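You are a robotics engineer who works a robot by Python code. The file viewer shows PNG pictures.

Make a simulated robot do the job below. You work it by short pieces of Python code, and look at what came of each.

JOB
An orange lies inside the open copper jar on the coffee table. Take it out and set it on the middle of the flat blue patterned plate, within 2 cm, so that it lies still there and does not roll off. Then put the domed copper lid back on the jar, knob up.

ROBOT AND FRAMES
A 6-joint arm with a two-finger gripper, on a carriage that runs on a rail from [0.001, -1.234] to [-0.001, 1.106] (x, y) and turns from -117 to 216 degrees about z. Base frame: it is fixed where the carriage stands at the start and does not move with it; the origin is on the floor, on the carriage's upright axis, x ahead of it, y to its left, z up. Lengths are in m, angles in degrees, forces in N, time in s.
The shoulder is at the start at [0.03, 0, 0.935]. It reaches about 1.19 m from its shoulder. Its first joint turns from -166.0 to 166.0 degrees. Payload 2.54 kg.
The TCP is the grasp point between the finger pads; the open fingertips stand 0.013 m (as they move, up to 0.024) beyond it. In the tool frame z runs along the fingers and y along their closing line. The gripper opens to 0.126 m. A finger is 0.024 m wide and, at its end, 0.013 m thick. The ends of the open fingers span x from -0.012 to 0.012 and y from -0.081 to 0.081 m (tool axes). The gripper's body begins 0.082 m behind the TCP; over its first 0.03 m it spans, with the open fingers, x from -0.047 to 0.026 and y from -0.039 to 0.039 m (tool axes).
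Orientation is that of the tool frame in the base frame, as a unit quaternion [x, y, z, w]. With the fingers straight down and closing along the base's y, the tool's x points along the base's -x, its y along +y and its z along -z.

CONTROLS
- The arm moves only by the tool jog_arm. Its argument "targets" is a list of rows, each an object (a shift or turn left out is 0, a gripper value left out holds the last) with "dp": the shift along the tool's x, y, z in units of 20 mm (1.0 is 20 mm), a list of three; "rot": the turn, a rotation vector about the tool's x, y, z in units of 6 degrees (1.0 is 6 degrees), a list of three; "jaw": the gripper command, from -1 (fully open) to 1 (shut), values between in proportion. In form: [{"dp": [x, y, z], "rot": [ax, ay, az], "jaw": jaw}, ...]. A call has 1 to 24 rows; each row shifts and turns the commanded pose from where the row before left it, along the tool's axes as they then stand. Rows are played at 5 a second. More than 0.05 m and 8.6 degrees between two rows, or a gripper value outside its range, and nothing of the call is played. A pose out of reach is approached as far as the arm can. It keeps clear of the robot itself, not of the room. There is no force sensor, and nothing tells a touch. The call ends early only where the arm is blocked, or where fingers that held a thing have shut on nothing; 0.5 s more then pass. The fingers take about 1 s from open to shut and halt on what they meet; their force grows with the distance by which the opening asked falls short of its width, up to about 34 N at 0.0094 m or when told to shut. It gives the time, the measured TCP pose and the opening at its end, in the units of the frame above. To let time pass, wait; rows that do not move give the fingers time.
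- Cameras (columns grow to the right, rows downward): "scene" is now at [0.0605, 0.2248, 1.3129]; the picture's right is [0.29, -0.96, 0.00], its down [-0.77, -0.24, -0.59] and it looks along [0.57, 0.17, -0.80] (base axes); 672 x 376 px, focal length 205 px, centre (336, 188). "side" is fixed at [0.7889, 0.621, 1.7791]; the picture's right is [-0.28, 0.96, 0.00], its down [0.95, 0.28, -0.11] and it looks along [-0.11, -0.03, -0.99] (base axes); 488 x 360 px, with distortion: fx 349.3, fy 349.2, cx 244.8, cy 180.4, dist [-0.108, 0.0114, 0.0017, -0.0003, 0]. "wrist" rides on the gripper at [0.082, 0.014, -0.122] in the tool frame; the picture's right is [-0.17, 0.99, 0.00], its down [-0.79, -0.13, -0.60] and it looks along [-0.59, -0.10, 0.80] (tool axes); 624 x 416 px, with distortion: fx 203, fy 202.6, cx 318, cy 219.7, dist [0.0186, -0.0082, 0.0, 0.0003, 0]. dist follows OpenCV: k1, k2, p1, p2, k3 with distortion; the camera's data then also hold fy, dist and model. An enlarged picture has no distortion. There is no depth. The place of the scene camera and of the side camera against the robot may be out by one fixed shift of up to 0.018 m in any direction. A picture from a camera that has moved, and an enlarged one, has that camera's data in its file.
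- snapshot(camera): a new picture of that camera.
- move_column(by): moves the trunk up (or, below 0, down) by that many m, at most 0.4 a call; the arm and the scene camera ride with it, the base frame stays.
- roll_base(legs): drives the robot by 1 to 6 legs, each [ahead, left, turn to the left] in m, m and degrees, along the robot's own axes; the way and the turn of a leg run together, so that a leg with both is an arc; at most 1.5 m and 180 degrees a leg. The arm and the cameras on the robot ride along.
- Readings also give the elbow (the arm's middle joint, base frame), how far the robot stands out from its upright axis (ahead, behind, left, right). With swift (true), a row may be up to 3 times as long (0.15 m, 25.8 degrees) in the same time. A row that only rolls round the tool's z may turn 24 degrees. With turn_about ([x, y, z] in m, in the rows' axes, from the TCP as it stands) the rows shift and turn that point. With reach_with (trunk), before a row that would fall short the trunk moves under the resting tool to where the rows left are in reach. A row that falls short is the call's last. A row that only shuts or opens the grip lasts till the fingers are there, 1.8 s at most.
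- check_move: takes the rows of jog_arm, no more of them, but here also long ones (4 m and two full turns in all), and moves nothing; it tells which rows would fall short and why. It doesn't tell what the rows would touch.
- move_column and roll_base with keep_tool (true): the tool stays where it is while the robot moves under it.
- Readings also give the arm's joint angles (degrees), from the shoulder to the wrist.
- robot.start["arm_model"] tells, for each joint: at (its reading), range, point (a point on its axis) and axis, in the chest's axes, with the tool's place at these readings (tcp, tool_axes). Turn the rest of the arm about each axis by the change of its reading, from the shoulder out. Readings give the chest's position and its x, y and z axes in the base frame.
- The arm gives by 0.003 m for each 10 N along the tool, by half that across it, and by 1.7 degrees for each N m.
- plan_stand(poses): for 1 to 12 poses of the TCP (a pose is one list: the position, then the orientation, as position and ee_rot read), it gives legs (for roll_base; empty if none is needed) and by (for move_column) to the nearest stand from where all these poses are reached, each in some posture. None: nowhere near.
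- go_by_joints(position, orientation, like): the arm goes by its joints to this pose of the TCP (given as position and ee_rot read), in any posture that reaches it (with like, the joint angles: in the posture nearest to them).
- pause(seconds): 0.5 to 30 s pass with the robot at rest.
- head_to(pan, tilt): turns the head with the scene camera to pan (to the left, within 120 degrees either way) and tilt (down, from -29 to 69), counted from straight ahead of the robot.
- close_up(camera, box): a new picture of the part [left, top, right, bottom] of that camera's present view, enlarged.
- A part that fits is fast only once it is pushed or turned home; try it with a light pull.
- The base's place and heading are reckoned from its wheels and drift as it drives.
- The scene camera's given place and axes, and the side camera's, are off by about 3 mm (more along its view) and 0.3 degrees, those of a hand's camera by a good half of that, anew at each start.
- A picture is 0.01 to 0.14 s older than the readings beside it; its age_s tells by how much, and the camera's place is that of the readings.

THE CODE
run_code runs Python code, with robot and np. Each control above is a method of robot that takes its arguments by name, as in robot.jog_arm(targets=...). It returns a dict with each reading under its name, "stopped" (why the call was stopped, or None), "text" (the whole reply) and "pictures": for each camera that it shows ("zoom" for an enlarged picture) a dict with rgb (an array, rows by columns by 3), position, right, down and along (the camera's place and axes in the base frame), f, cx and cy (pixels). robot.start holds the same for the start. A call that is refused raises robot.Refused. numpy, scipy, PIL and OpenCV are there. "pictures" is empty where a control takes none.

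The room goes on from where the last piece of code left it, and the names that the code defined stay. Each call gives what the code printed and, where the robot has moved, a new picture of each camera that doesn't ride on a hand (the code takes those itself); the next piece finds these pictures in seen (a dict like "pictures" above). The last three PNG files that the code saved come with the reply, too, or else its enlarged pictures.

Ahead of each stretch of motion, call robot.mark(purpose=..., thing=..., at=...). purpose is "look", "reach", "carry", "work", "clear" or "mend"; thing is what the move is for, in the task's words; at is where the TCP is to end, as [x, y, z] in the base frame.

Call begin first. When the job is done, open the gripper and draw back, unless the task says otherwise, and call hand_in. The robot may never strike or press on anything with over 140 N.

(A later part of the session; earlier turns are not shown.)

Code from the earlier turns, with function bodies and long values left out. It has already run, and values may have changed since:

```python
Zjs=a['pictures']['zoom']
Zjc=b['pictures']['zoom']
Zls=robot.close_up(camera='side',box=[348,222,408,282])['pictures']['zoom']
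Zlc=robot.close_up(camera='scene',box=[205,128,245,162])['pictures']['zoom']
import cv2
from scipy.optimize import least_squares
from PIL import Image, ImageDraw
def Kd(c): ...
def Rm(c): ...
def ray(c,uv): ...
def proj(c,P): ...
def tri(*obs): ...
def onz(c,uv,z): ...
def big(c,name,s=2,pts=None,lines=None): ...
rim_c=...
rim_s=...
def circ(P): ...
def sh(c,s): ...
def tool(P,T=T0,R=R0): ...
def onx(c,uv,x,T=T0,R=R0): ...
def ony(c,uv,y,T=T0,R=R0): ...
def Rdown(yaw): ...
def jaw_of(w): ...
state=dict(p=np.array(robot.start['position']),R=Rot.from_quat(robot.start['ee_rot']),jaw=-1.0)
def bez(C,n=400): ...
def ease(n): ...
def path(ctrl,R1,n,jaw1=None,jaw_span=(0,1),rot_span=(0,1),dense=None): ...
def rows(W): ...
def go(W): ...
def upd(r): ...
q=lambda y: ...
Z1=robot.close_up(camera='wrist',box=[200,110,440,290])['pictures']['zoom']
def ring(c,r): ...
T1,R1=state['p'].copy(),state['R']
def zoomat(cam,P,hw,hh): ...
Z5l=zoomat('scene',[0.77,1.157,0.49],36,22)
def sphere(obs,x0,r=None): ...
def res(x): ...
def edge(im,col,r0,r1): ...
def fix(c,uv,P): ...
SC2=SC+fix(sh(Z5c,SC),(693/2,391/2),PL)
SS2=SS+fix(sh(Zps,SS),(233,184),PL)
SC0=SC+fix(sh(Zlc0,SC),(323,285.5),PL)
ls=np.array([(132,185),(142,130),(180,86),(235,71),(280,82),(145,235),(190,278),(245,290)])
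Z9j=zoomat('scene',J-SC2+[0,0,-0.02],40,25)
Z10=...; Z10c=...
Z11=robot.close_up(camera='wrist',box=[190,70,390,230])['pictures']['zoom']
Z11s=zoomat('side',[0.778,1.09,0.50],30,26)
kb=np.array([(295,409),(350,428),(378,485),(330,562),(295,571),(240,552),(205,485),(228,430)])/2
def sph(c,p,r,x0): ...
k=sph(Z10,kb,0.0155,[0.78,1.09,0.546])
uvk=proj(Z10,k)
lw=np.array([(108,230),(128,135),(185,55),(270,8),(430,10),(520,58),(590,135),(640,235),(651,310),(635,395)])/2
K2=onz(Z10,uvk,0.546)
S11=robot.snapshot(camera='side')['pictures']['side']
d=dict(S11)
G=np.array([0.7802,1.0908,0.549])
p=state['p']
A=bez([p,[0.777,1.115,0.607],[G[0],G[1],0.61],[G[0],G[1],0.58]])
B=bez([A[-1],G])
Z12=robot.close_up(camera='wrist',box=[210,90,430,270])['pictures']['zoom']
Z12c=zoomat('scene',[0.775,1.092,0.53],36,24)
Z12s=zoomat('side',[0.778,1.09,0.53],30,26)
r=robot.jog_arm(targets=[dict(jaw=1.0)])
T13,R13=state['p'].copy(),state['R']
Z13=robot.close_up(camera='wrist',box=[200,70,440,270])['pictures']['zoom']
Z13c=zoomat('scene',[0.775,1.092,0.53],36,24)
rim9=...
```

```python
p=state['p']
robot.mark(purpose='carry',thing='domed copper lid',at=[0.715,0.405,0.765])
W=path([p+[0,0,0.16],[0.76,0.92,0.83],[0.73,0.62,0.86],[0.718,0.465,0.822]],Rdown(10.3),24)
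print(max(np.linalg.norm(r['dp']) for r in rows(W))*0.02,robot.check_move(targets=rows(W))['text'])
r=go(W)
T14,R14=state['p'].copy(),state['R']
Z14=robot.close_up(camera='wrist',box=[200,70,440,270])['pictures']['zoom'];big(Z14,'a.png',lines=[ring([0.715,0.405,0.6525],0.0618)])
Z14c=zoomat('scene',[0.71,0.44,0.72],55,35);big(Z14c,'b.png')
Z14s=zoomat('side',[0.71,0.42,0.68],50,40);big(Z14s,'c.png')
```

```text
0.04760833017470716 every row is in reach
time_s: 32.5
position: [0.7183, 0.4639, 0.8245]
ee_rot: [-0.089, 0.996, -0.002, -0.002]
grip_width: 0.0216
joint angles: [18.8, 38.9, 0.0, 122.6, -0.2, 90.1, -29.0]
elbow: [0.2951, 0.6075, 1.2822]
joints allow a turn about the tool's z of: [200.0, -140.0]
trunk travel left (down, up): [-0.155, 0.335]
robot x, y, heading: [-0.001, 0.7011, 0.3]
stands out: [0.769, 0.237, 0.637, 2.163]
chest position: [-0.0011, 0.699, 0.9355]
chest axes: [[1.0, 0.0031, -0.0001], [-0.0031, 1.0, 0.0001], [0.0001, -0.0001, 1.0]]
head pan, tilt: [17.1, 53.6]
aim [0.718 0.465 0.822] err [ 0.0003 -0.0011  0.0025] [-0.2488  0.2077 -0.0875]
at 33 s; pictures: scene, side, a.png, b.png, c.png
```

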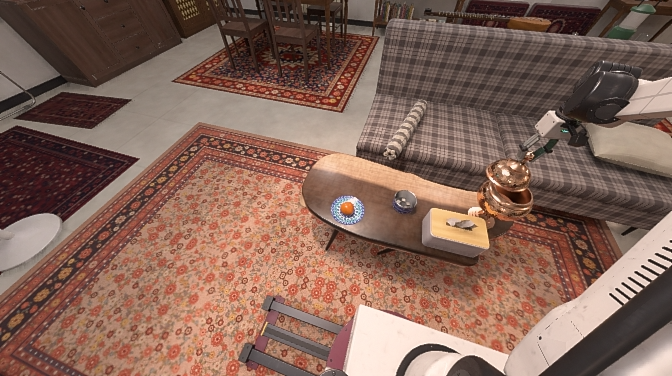

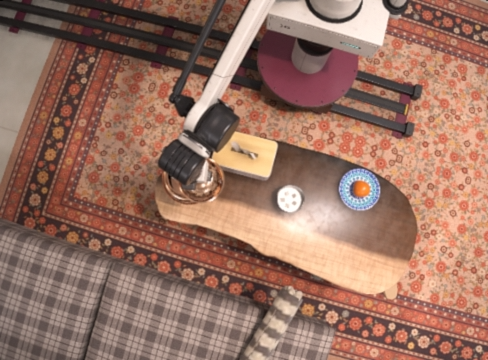

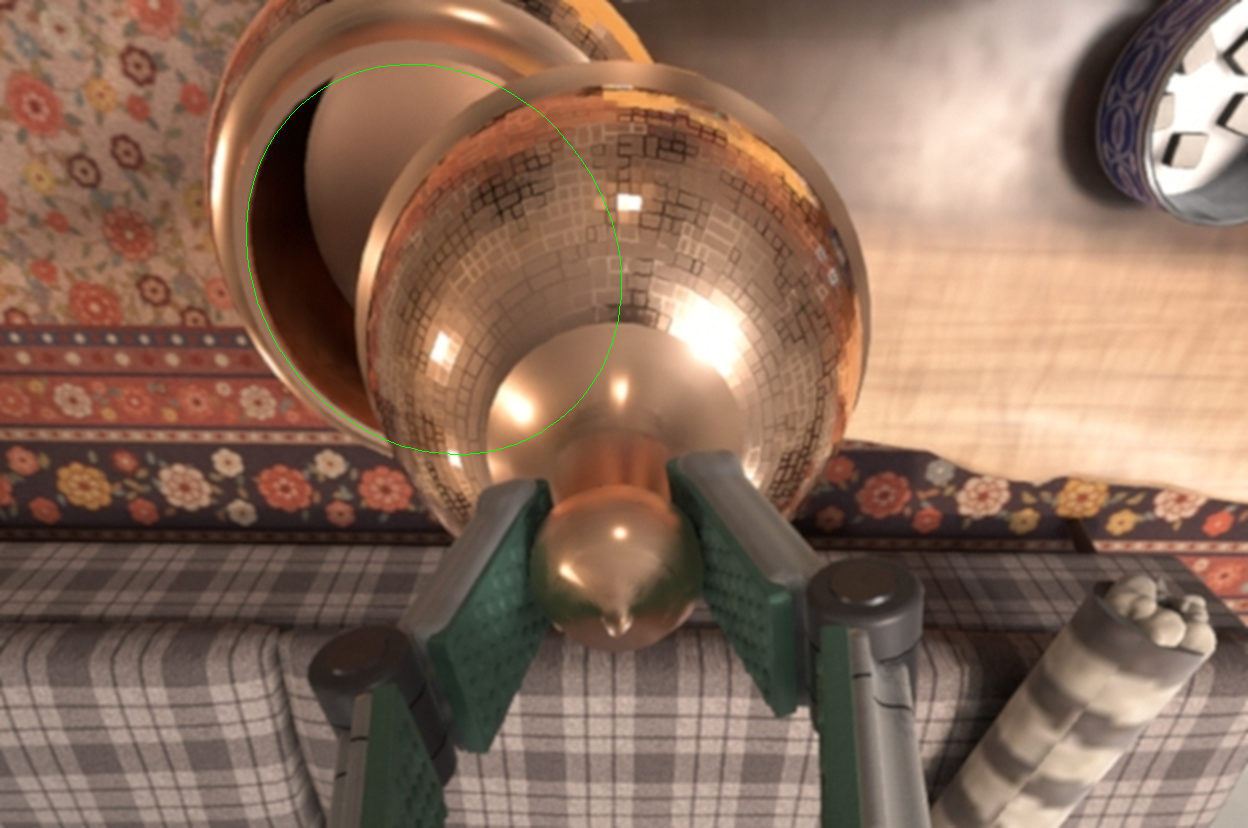

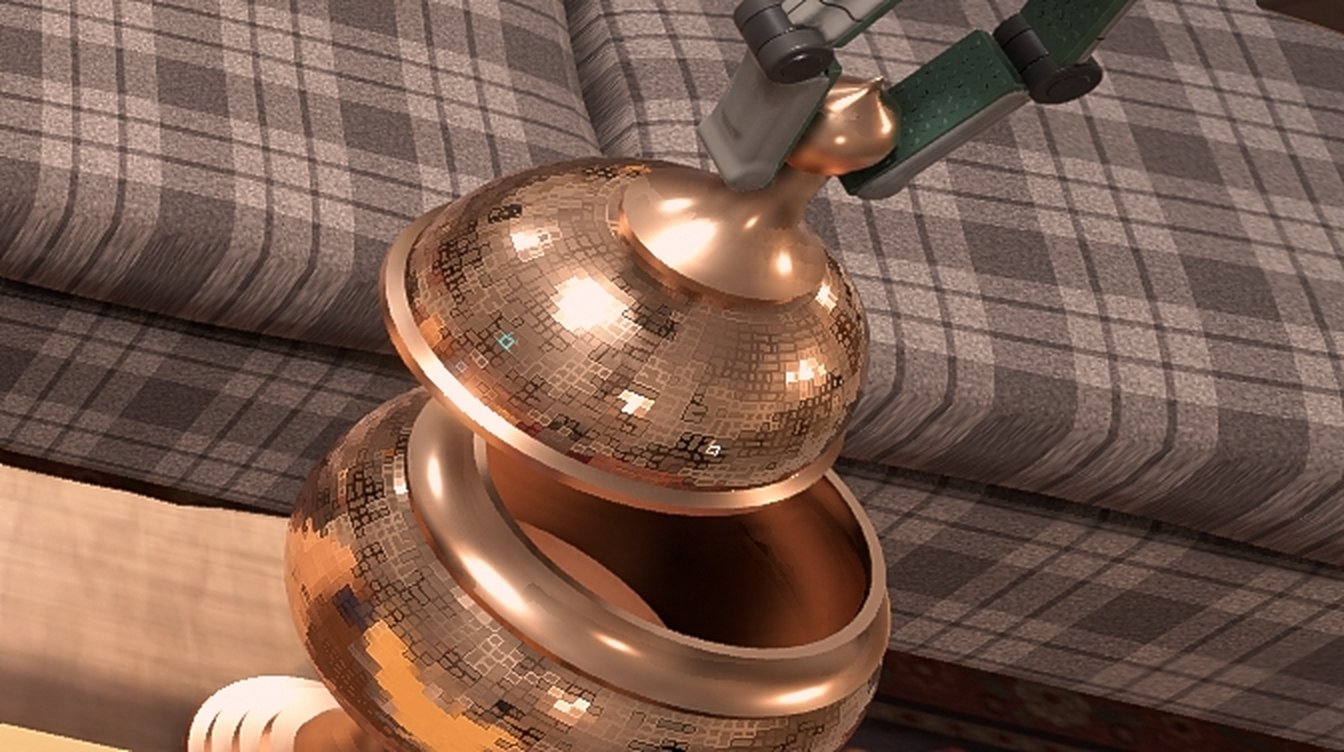

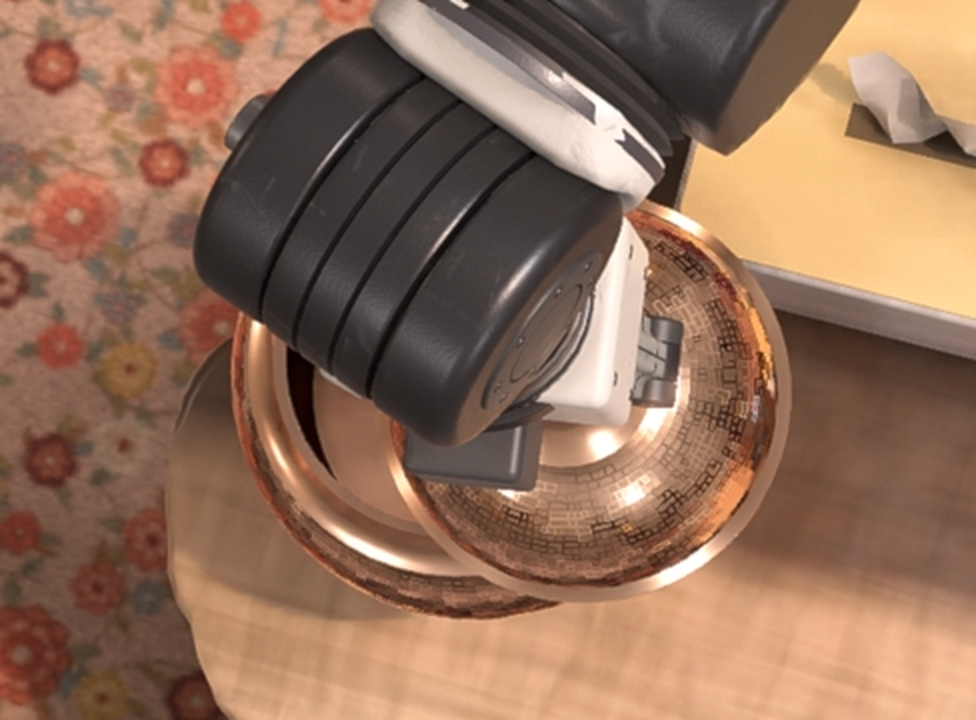

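```python
def refine(c,cen,r,angs,w=0.003,sign=0):
    g=cv2.GaussianBlur(c['rgb'].astype(np.float32),(0,0),0.7);out=[]
    from scipy.ndimage import map_coordinates
    rr=np.linspace(r-w,r+w,61)
    for a in np.radians(angs):
        prof=0
        for da in np.radians([-1.5,-0.75,0,0.75,1.5]):
            P=np.array(cen)+np.c_[rr*np.cos(a+da),rr*np.sin(a+da),0*rr];uv=proj(c,P)-0.5
            prof=prof+np.array([map_coordinates(g[...,k],[uv[:,1],uv[:,0]],order=1) for k in range(3)])
        gr=np.gradient(prof,axis=1);d=np.linalg.norm(gr,axis=0) if sign==0 else sign*gr.sum(0)
        d=np.convolve(d,np.ones(5),'same');i=np.argmax(d)
        out.append(np.array(cen)+[rr[i]*np.cos(a),rr[i]*np.sin(a),0])
    return np.array(out)
Z15=robot.close_up(camera='wrist',box=[205,65,405,205])['pictures']['zoom']
Pj=refine(Z15,[0.7145,0.405,0.6525],0.0618,np.arange(165,350,8),0.0025,1)
print(circ(Pj),np.linalg.norm(Pj[:,:2]-circ(Pj)[:2],axis=1))
zl=T14[2]-0.110
Pl=refine(Z15,[T14[0],T14[1],zl],0.0708,np.arange(95,290,8),0.003)
print(circ(Pl),np.linalg.norm(Pl[:,:2]-circ(Pl)[:2],axis=1))
big(Z15,'a.png',pts=list(Pj)+list(Pl))
c=sh(Z14c,SC2)
lc=np.array([(380,280),(388,330),(420,383),(480,437),(560,483),(640,509),(710,516),(780,504),(825,475),(843,440),(392,243)])/2
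for z in (zl-0.004,zl-0.002,zl,zl+0.002): print(z,circ(onz(c,lc,z)))
print(tool(Z15['position'],T14,R14),tool(Z13['position'],T13,R13),tool(Z1['position'],T1,R1))
```

```text
[0.7141 0.4054 0.0612 0.001 ] [0.059  0.0597 0.0607 0.0616 0.0633 0.0623 0.0621 0.062  0.0619 0.0619
 0.0611 0.0608 0.0607 0.0603 0.0601 0.0599 0.0613 0.0611 0.0611 0.0609
 0.0609 0.0609 0.0618 0.0633]
[0.7193 0.4643 0.0712 0.0008] [0.0709 0.0709 0.071  0.071  0.0711 0.0711 0.0711 0.0711 0.0712 0.0714
 0.0737 0.0713 0.0712 0.0709 0.0709 0.0708 0.0709 0.0708 0.0708 0.0708
 0.0708 0.0708 0.0708 0.0707 0.0737]
0.7105 [0.7229 0.4607 0.0717 0.0005]
0.7125 [0.7206 0.4623 0.0715 0.0005]
0.7145 [0.7184 0.4638 0.0713 0.0004]
0.7165 [0.7162 0.4654 0.071  0.0004]
[ 0.0816  0.0146 -0.1212] [ 0.0816  0.0145 -0.1214] [ 0.0818  0.0149 -0.1212]
at 33 s; pictures: a.png
```

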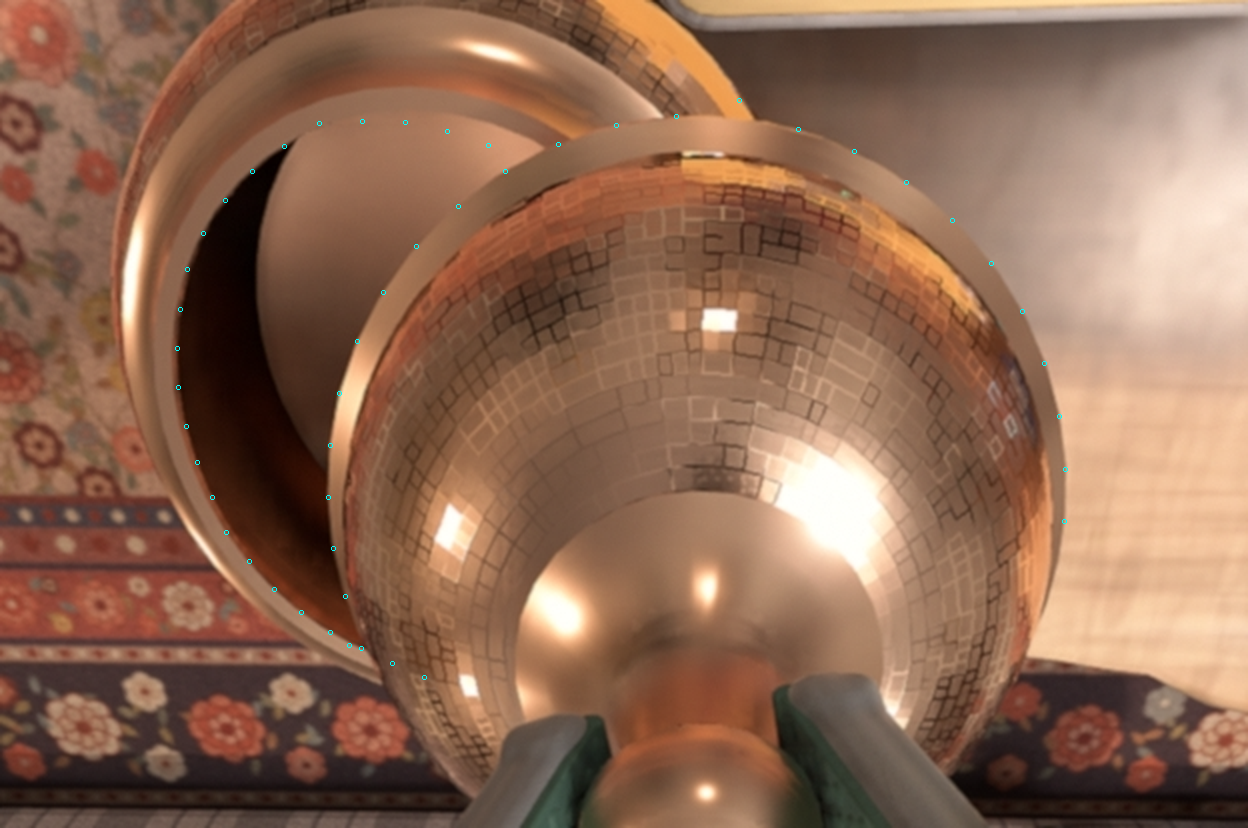

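```python
ri=np.array([(405,111),(340,120),(470,117),(540,146),(284,146),(225,200),(187,269),(177,348),(186,426),(212,497),(274,589),(301,612),(361,648)])/2
ro=np.array([(400,86),(300,108),(220,170),(170,260),(158,350),(500,101),(570,138),(375,679),(300,638)])/2
for z in (0.650,0.6525,0.655): print(z,circ(onz(Z15,ri,z)),circ(onz(Z15,ro,z)))
uvl=proj(Z15,np.delete(Pl,[10,24],0))
for z in (zl-0.002,zl,zl+0.002): print(z,circ(onz(Z15,uvl,z)))
rc=np.array([(488,455),(505,505),(560,570),(640,620),(720,644),(790,649),(840,630),(868,590),(865,545),(830,480)])/2
print(circ(onz(sh(Z14c,SC2),rc,0.6525)),circ(onz(sh(Z9j,SC2),rim9,0.6525)))
ls2=np.array([(640,205),(720,240),(772,310),(792,400),(772,490),(700,572),(590,602),(490,578),(420,515),(388,440)])/2
print(circ(onz(sh(Z14s,SS2),ls2,zl)),circ(onz(sh(Zjs,SS2),rim_s,0.6525)))
```

```text
0.65 [0.714  0.4059 0.0625 0.0004] [0.7156 0.4064 0.068  0.0005]
0.6525 [0.7133 0.4064 0.062  0.0004] [0.7149 0.4069 0.0675 0.0005]
0.655 [0.7127 0.4069 0.0614 0.0004] [0.7143 0.4074 0.0669 0.0005]
0.7125 [0.7197 0.4644 0.0714 0.0001]
0.7145 [0.719  0.4644 0.0708 0.0001]
0.7165 [0.7183 0.4644 0.0702 0.0001]
[0.7149 0.4035 0.0619 0.0005] [0.7153 0.4039 0.0618 0.001 ]
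[0.7178 0.4675 0.0698 0.0005] [0.7119 0.4068 0.0617 0.0004]
at 33 s; pictures: none, as the robot has not moved
```

```python
robot.mark(purpose='carry',thing='domed copper lid',at=[0.7137,0.4054,0.764])
r=go(path([[0.7155,0.43,0.815],[0.7137,0.4054,0.805],[0.7137,0.4054,0.780]],state['R'],7))
T16,R16=state['p'].copy(),state['R']
Z16=robot.close_up(camera='wrist',box=[215,65,415,215])['pictures']['zoom'];big(Z16,'a.png')
Z16c=zoomat('scene',[0.71,0.41,0.68],48,30);big(Z16c,'b.png')
Z16s=robot.close_up(camera='side',box=[148,137,230,219])['pictures']['zoom'];big(Z16s,'c.png')
```

```text
time_s: 34.4
position: [0.715, 0.4076, 0.78]
ee_rot: [-0.089, 0.996, -0.002, -0.002]
grip_width: 0.0216
joint angles: [23.2, 44.0, 0.0, 125.6, -0.3, 90.1, -33.3]
elbow: [0.3142, 0.5774, 1.2554]
joints allow a turn about the tool's z of: [200.0, -130.0]
trunk travel left (down, up): [-0.155, 0.335]
robot x, y, heading: [-0.001, 0.7011, 0.3]
stands out: [0.766, 0.238, 0.637, 2.163]
chest position: [-0.0011, 0.699, 0.9355]
chest axes: [[1.0, 0.0031, -0.0002], [-0.0031, 1.0, 0.0001], [0.0002, -0.0001, 1.0]]
head pan, tilt: [17.1, 53.6]
aim [0.7137 0.4054 0.78  ] err [0.0013 0.0022 0.    ] [ 0. -0. -0.]
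at 34 s; pictures: scene, side, a.png, b.png, c.png
```

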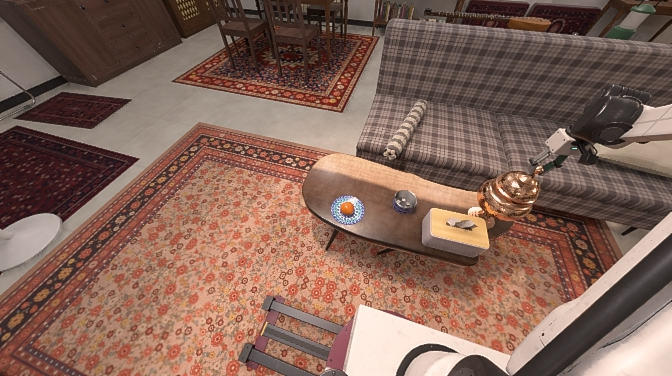

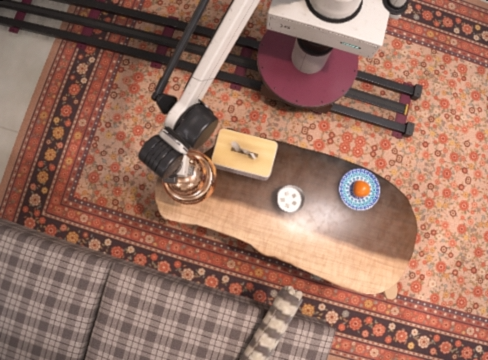

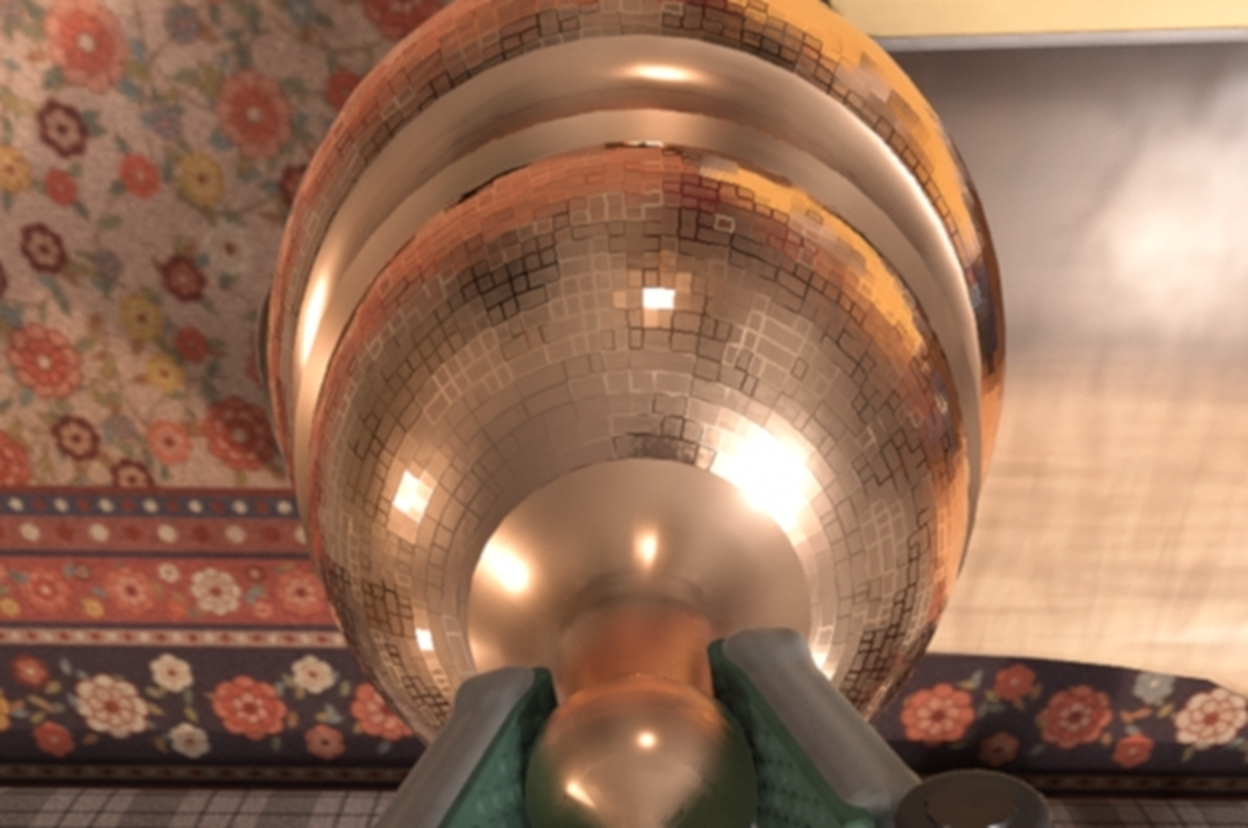

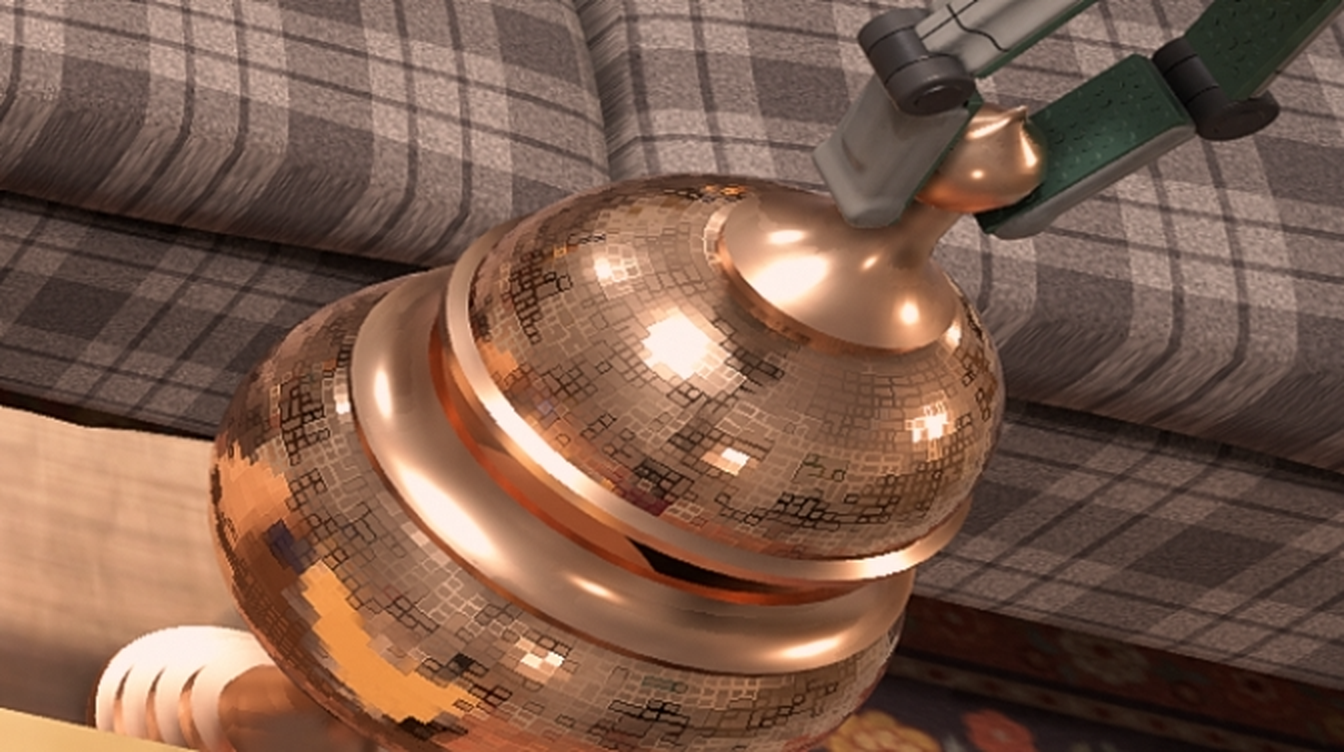

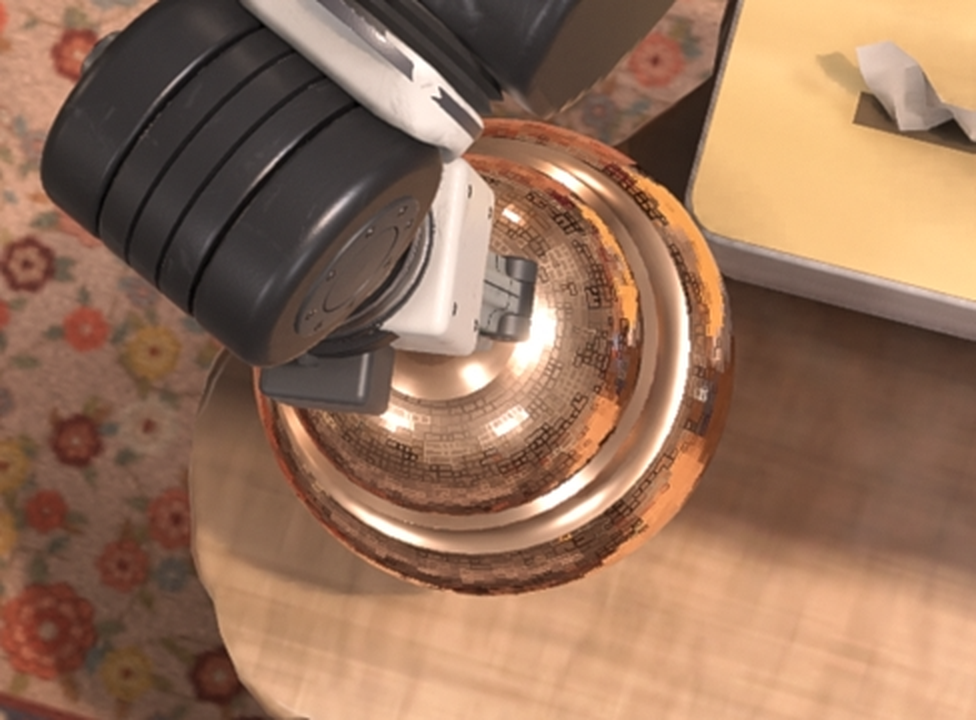

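```python
zl=T16[2]-0.110
cs=sh(Z16s,SS2)
l16=np.array([(480,140),(545,165),(610,215),(648,285),(657,345),(640,420),(590,485),(520,522),(450,531),(380,515),(320,477),(280,420)])/2
print('side lid',circ(onz(cs,l16,zl)),'jar',circ(onz(sh(Zjs,SS2),rim_s,0.6525)))
P=refine(cs,[0.7135,0.409,zl],0.0702,np.arange(-45,165,10),0.003);print(circ(P))
big(cs,'a.png',pts=list(P),lines=[ring([0.7119,0.4068,zl],0.0704)])
lc=np.array([(438,312),(447,365),(485,432),(560,500),(650,552),(740,582),(830,591),(900,575),(945,545),(970,500),(452,268)])/2
print('scene lid',circ(onz(sh(Z16c,SC2),lc,zl)))
# shoulder ring
s15=np.array([(122,290),(140,190),(200,95),(290,28),(390,6),(500,17),(590,58),(660,112)])/2
s16=np.array([(296,340),(320,235),(385,140),(480,70),(560,43),(640,35),(730,46),(820,88),(900,160),(950,240),(975,320)])/2
for z in (0.628,0.632,0.636):print(z,circ(onz(Z15,s15,z)),circ(onz(Z16,s16,z)))
P=refine(Z16,[T16[0]+0.0007,T16[1]+0.0005,zl],0.0708,np.arange(95,280,8),0.0015);print('wrist lid',circ(P))
```

```text
side lid [0.714  0.4059 0.0716 0.0009] jar [0.7119 0.4068 0.0617 0.0004]
[0.714  0.4093 0.0696 0.0016]
scene lid [0.7133 0.4061 0.0711 0.0006]
0.628 [0.7146 0.4037 0.0807 0.0002] [0.7155 0.4051 0.0817 0.0003]
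0.632 [0.7136 0.4045 0.0797 0.0002] [0.7143 0.4052 0.0805 0.0003]
0.636 [0.7126 0.4052 0.0787 0.0002] [0.7131 0.4052 0.0793 0.0003]
wrist lid [0.7139 0.4079 0.0697 0.0009]
at 34 s; pictures: a.png
```

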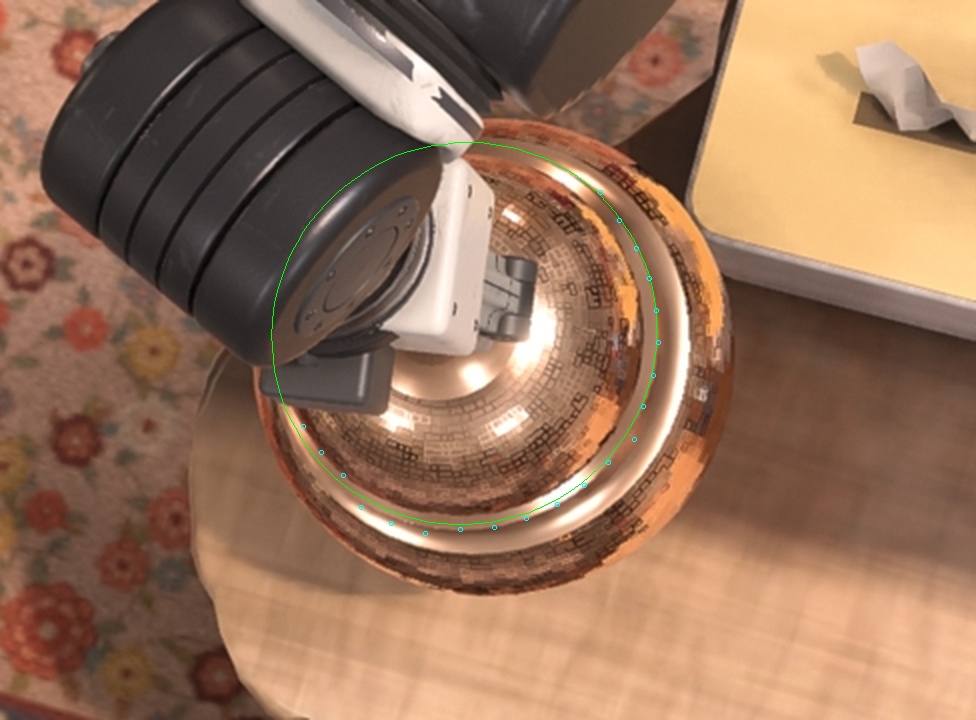

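```python
p=state['p'];E=np.array([p[0]-0.001,p[1]-0.0012,0.763])
robot.mark(purpose='carry',thing='domed copper lid',at=E.tolist())
r=go(path([[E[0],E[1],0.777],[E[0],E[1],0.774],E],state['R'],6))
T17,R17=state['p'].copy(),state['R']
Z17=robot.close_up(camera='wrist',box=[215,65,415,215])['pictures']['zoom'];big(Z17,'a.png')
Z17c=zoomat('scene',[0.71,0.41,0.68],48,30);big(Z17c,'b.png')
Z17s=robot.close_up(camera='side',box=[148,137,230,219])['pictures']['zoom'];big(Z17s,'c.png')
```

```text
time_s: 35.7
position: [0.7146, 0.4065, 0.7672]
ee_rot: [-0.089, 0.996, -0.001, -0.002]
grip_width: 0.0216
joint angles: [23.3, 45.0, 0.0, 126.9, -0.2, 90.1, -33.4]
elbow: [0.3202, 0.5747, 1.2534]
joints allow a turn about the tool's z of: [200.0, -130.0]
trunk travel left (down, up): [-0.155, 0.335]
robot x, y, heading: [-0.001, 0.7011, 0.3]
stands out: [0.765, 0.238, 0.637, 2.163]
chest position: [-0.0016, 0.6992, 0.9357]
chest axes: [[1.0, 0.0031, 0.0005], [-0.0031, 1.0, -0.0002], [-0.0005, 0.0002, 1.0]]
head pan, tilt: [17.1, 53.6]
aim [0.714  0.4064 0.763 ] err [0.0006 0.0001 0.0042] [ 0.1141  0.0102 -0.0002]
at 36 s; pictures: scene, side, a.png, b.png, c.png
```

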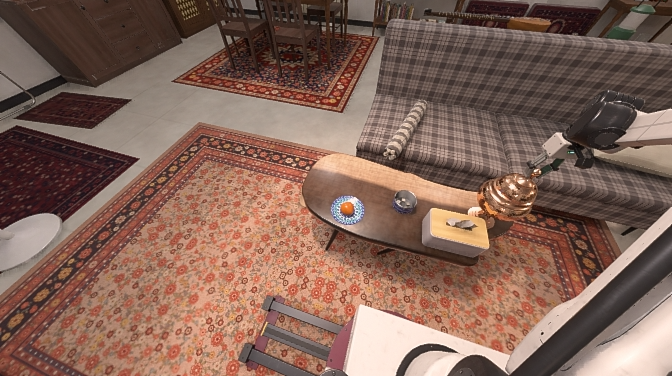

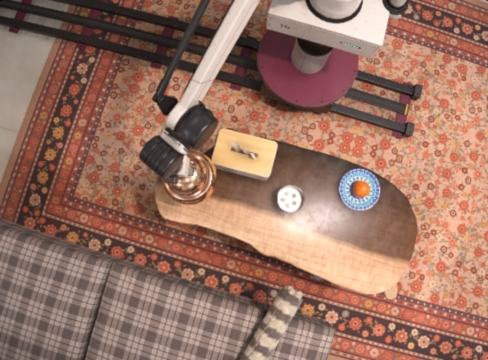

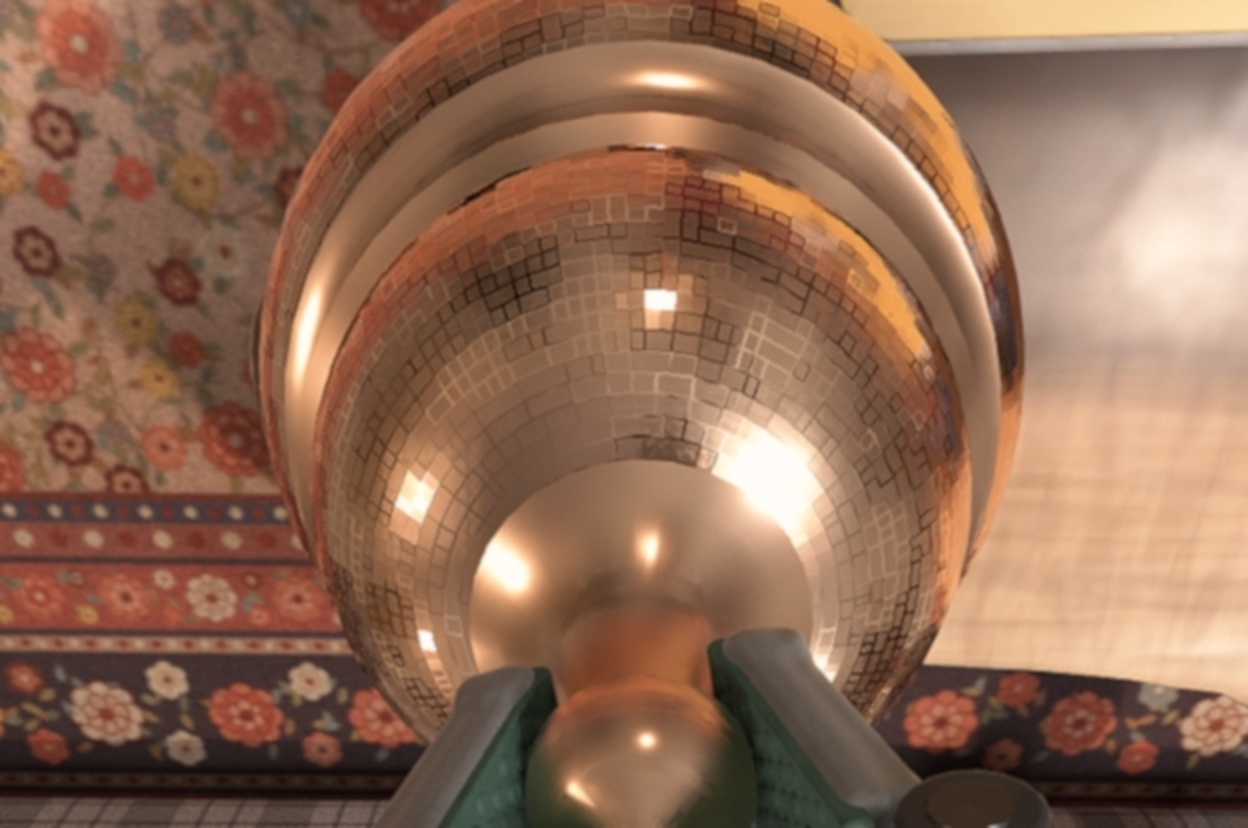

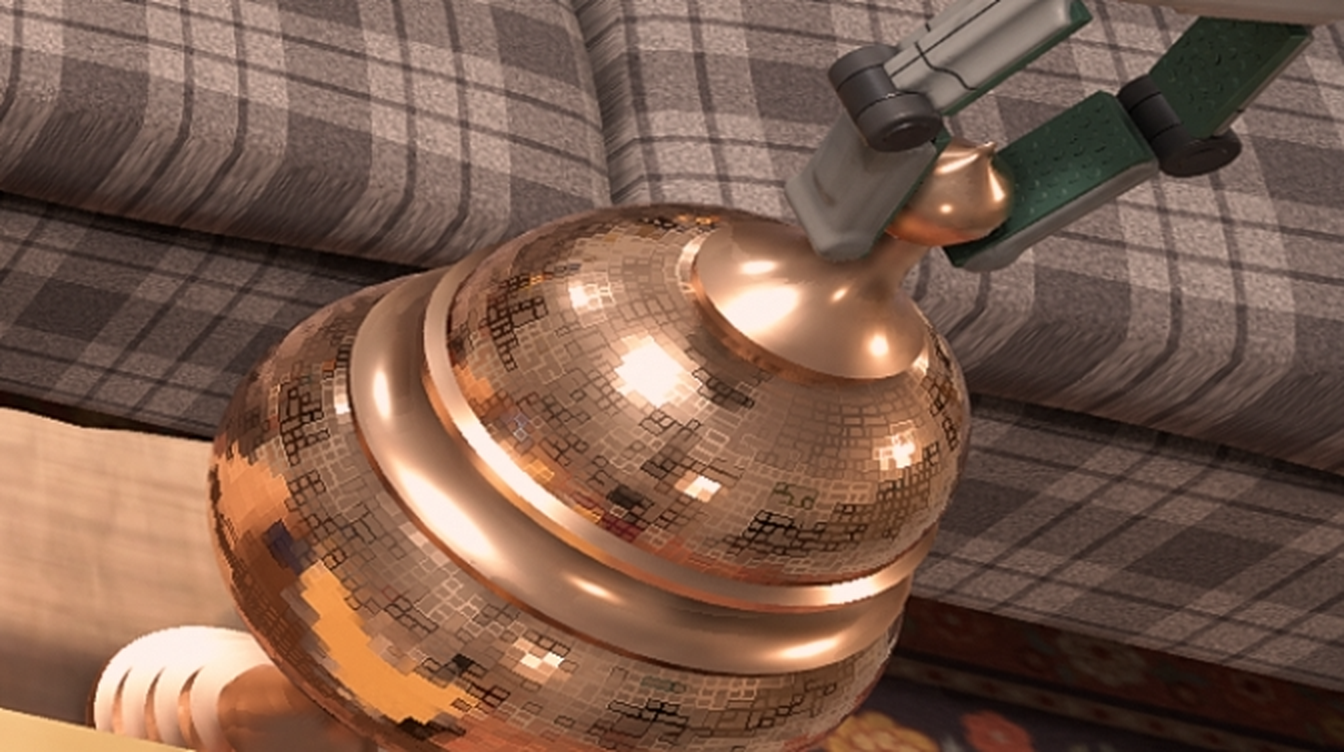

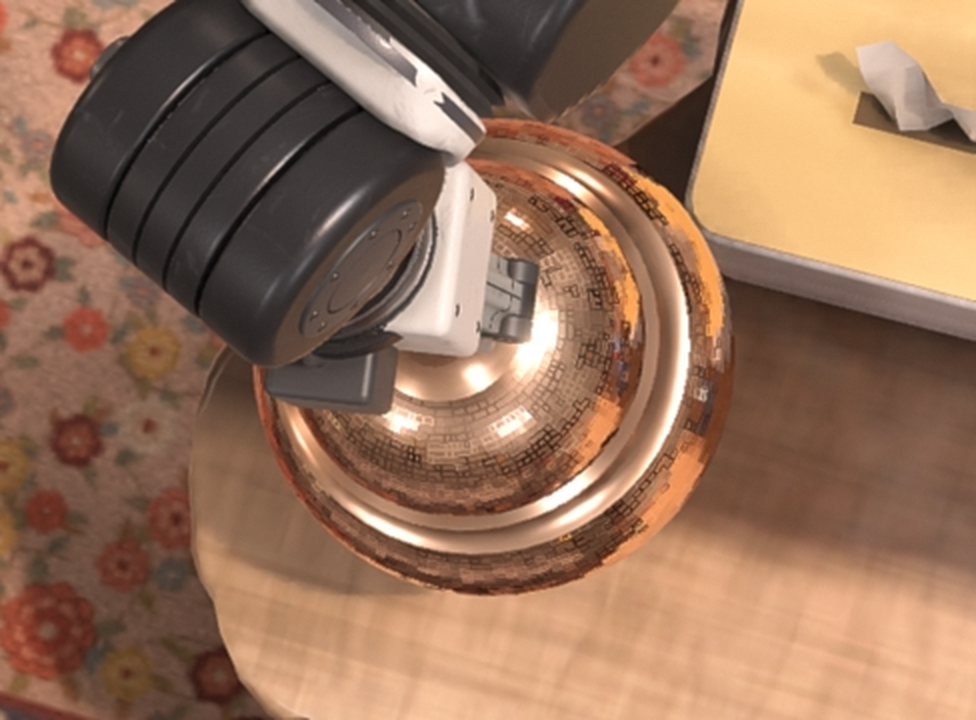

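```python
c=sh(zoomat('scene',[0.685,0.44,0.668],36,22),SC2)
c17=sh(Z17c,SC2)
lc=np.array([(421,345),(428,392),(462,452),(535,520),(620,572),(710,603),(800,613),(870,602),(915,573)])/2
for z in (0.6505,0.6525,0.6545,0.6565): print(z,circ(onz(c17,lc,z)))
big(c,'a.png');big(c,'b.png',lines=[ring([0.7151,0.4037,0.6525],0.0711)])
```

```text
0.6505 [0.7204 0.3989 0.0712 0.0004]
0.6525 [0.7184 0.4005 0.071  0.0004]
0.6545 [0.7164 0.4021 0.0708 0.0004]
0.6565 [0.7144 0.4037 0.0706 0.0004]
at 36 s; pictures: a.png, b.png
```

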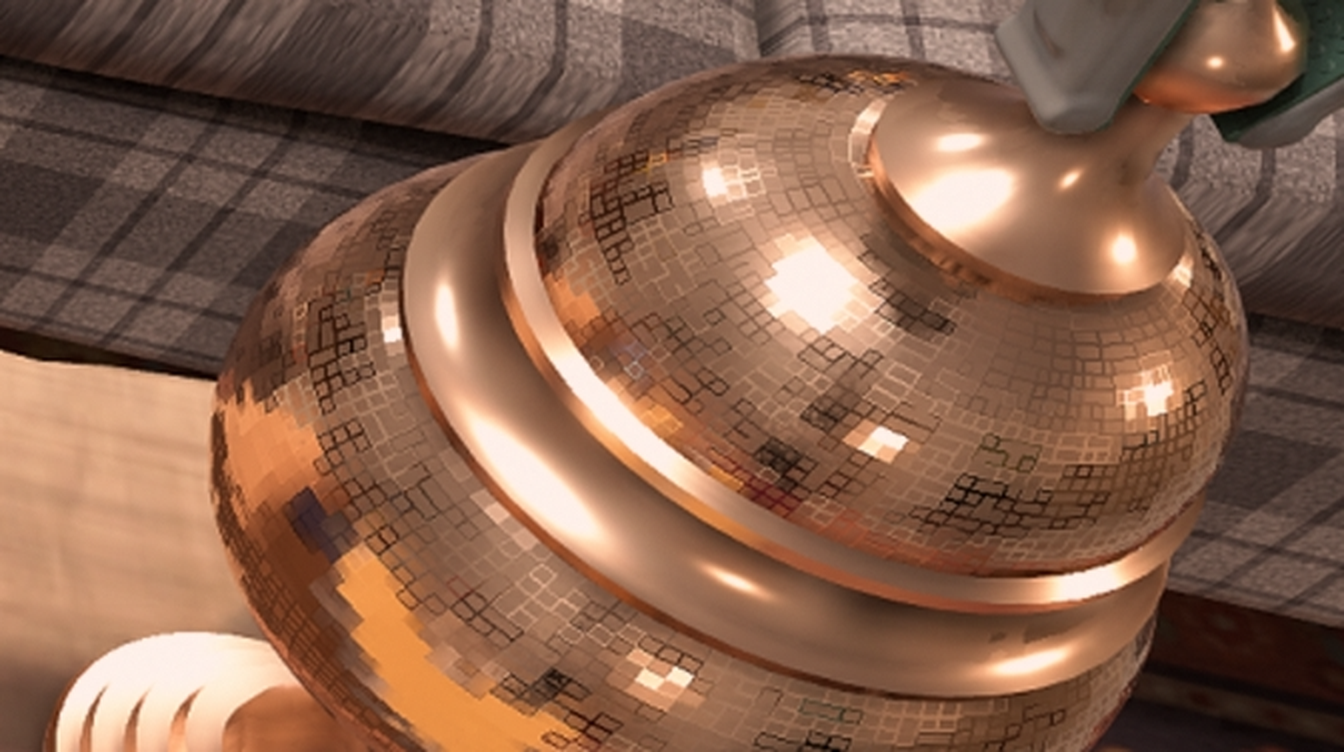

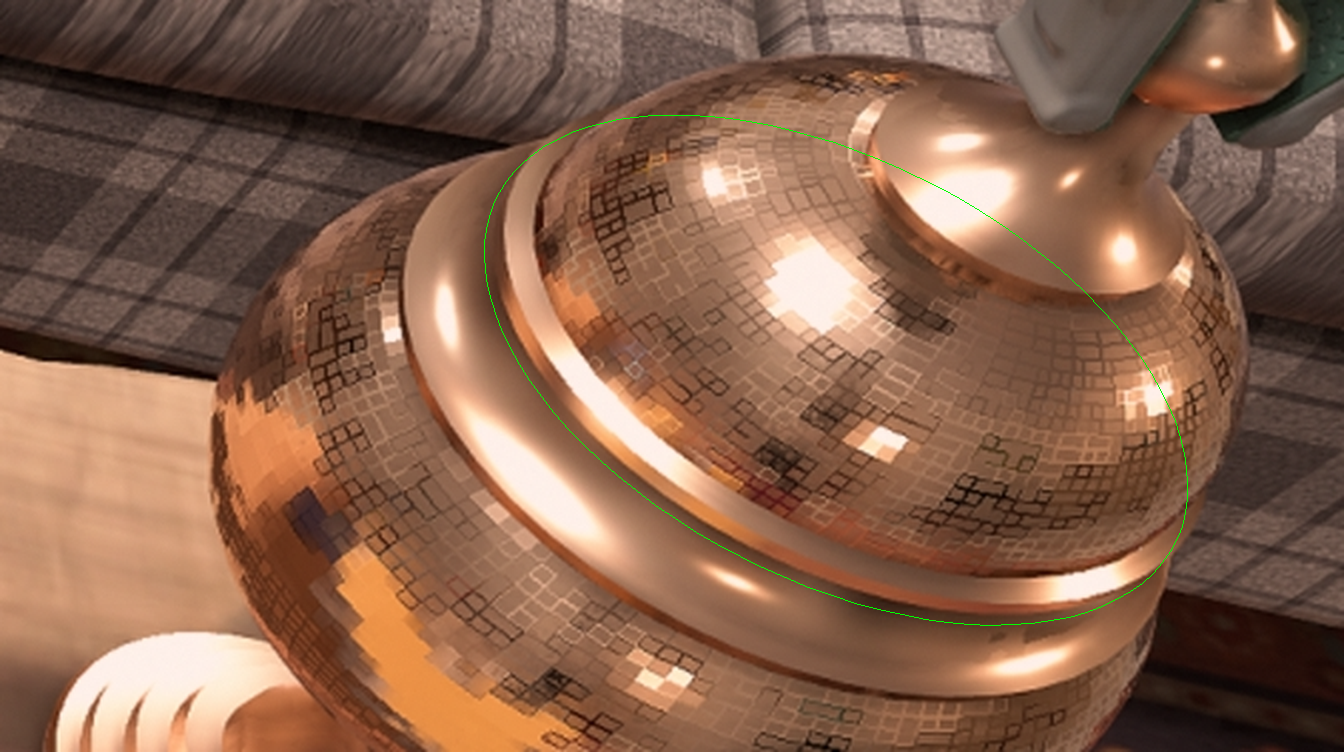

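```python
from scipy.ndimage import map_coordinates, gaussian_filter
def ortho(c,x0,x1,y0,y1,z,st=0.0007):
    X,Y=np.meshgrid(np.arange(x0,x1,st),np.arange(y0,y1,st),indexing='ij')
    uv=proj(c,np.c_[X.ravel(),Y.ravel(),np.full(X.size,z)])-0.5
    g=np.log(c['rgb'].astype(float).mean(2)+1)
    return map_coordinates(g,[uv[:,1],uv[:,0]],order=1,cval=np.nan).reshape(X.shape)
def hp(a):
    m=np.isfinite(a);b=np.where(m,a,np.nanmean(a));h=gaussian_filter(b,1.5)-gaussian_filter(b,8);return h*(gaussian_filter(m*1.,8)>0.98)
# register every view on the flange's lower edge, placed at the same height
zf=0.4367;C0=np.array([0.7740,1.1515]);C1=np.array([0.7812,1.0922])
la=np.array([(193,243),(208,275),(245,295),(290,300),(350,291),(405,266),(445,232),(463,195),(460,160)])
lr2=np.array([(476,480),(488,540),(560,620),(690,657),(800,635),(880,575),(905,525)])/2
lw13=np.array([(356,310),(375,215),(430,138),(520,76),(615,60),(710,79),(790,135),(850,220),(872,310),(862,390)])/2
V={}
for n,c,p,C in (('scene0',sh(Zlc,SC0),la,C0),('scene1',sh(Z5l,SC2),lr2,C0),('side',sh(Zls,SS2),ls,C0)):
    f=circ(onz(c,p,zf));print(n,f);V[n]=sh(c,np.r_[C-f[:2],0])
ims=[ortho(V[n],0.63,0.88,0.98,1.28,0.429) for n in V]
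Image.fromarray(np.clip(128+2500*np.hstack([hp(i) for i in ims]),0,255).astype('uint8')).save('a.png')
for box in ((0.65,0.695,1.06,1.16),(0.68,0.74,1.03,1.075),(0.67,0.71,1.19,1.22)):
  for a_,b_ in (('scene0','scene1'),('scene0','side'),('scene1','side')):
    zz=np.arange(0.420,0.442,0.0005);sc=[]
    for z in zz:
        A=hp(ortho(V[a_],*box,z));B=hp(ortho(V[b_],*box,z));sc.append((A*B).sum()/np.sqrt((A*A).sum()*(B*B).sum()+1e-12))
    print(box,a_,b_,zz[np.nanargmax(np.nan_to_num(sc))].round(4),np.round(np.max(sc),2))
```

```text
scene0 [0.7757 1.1551 0.0719 0.0003]
scene1 [0.7749 1.1524 0.0702 0.0004]
side [0.774  1.151  0.0708 0.0006]
(0.65, 0.695, 1.06, 1.16) scene0 scene1 0.4415 0.64
(0.65, 0.695, 1.06, 1.16) scene0 side 0.427 0.83
(0.65, 0.695, 1.06, 1.16) scene1 side 0.4305 0.49
(0.68, 0.74, 1.03, 1.075) scene0 scene1 0.426 0.77
(0.68, 0.74, 1.03, 1.075) scene0 side 0.4275 0.72
(0.68, 0.74, 1.03, 1.075) scene1 side 0.429 0.63
(0.67, 0.71, 1.19, 1.22) scene0 scene1 0.4265 0.79
(0.67, 0.71, 1.19, 1.22) scene0 side 0.4275 0.84
(0.67, 0.71, 1.19, 1.22) scene1 side 0.4285 0.7
at 36 s; pictures: a.png
```

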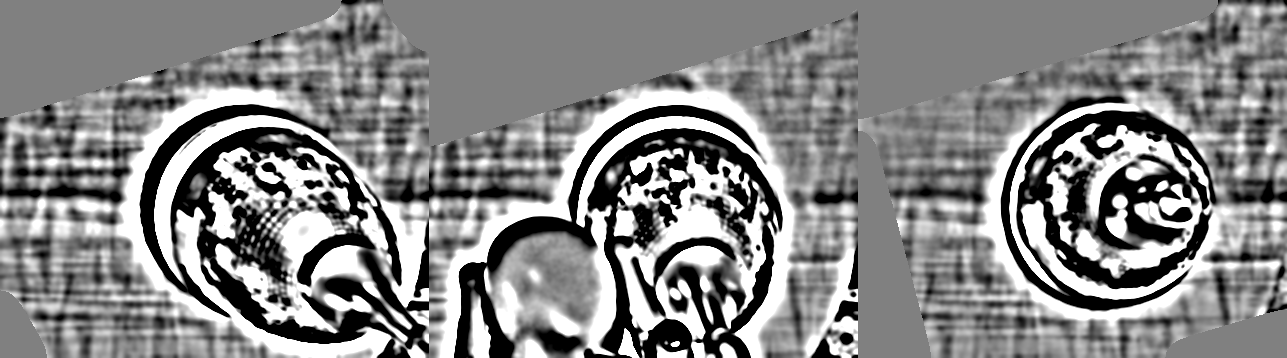

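```python
c9=sh(Z9j,SC2)
A=np.arange(70,215,6)
Pin=refine(c9,[0.7152,0.4038,0.6525],0.0618,np.arange(0,360,8),0.002,1);print('rim in',circ(Pin))
for zs_ in (0.632,):
    P1=refine(c9,[0.7152,0.4038,zs_],0.0805,A,0.004,-1);print('sh0',circ(P1))
    P2=refine(c,[0.7152,0.4038,zs_],0.0805,A,0.004,-1);print('sh1',circ(P2),(P2-P1).mean(0))
big(c9,'a.png',pts=list(Pin)+list(P1))
Zq=sh(zoomat('scene',[0.685,0.35,0.668],16,10),SC2);big(Zq,'b.png',lines=[ring([0.7152,0.4038,0.6525],0.0665)])
Zq2=sh(zoomat('scene',[0.735,0.465,0.668],16,10),SC2);big(Zq2,'c.png',lines=[ring([0.7152,0.4038,0.6525],0.0665)])
```

```text
rim in [0.7156 0.4033 0.0623 0.0004]
sh0 [0.7083 0.4101 0.0735 0.0024]
sh1 [0.7152 0.4038 0.0765 0.    ] [ 0.0022 -0.0021  0.    ]
at 36 s; pictures: a.png, b.png, c.png
```

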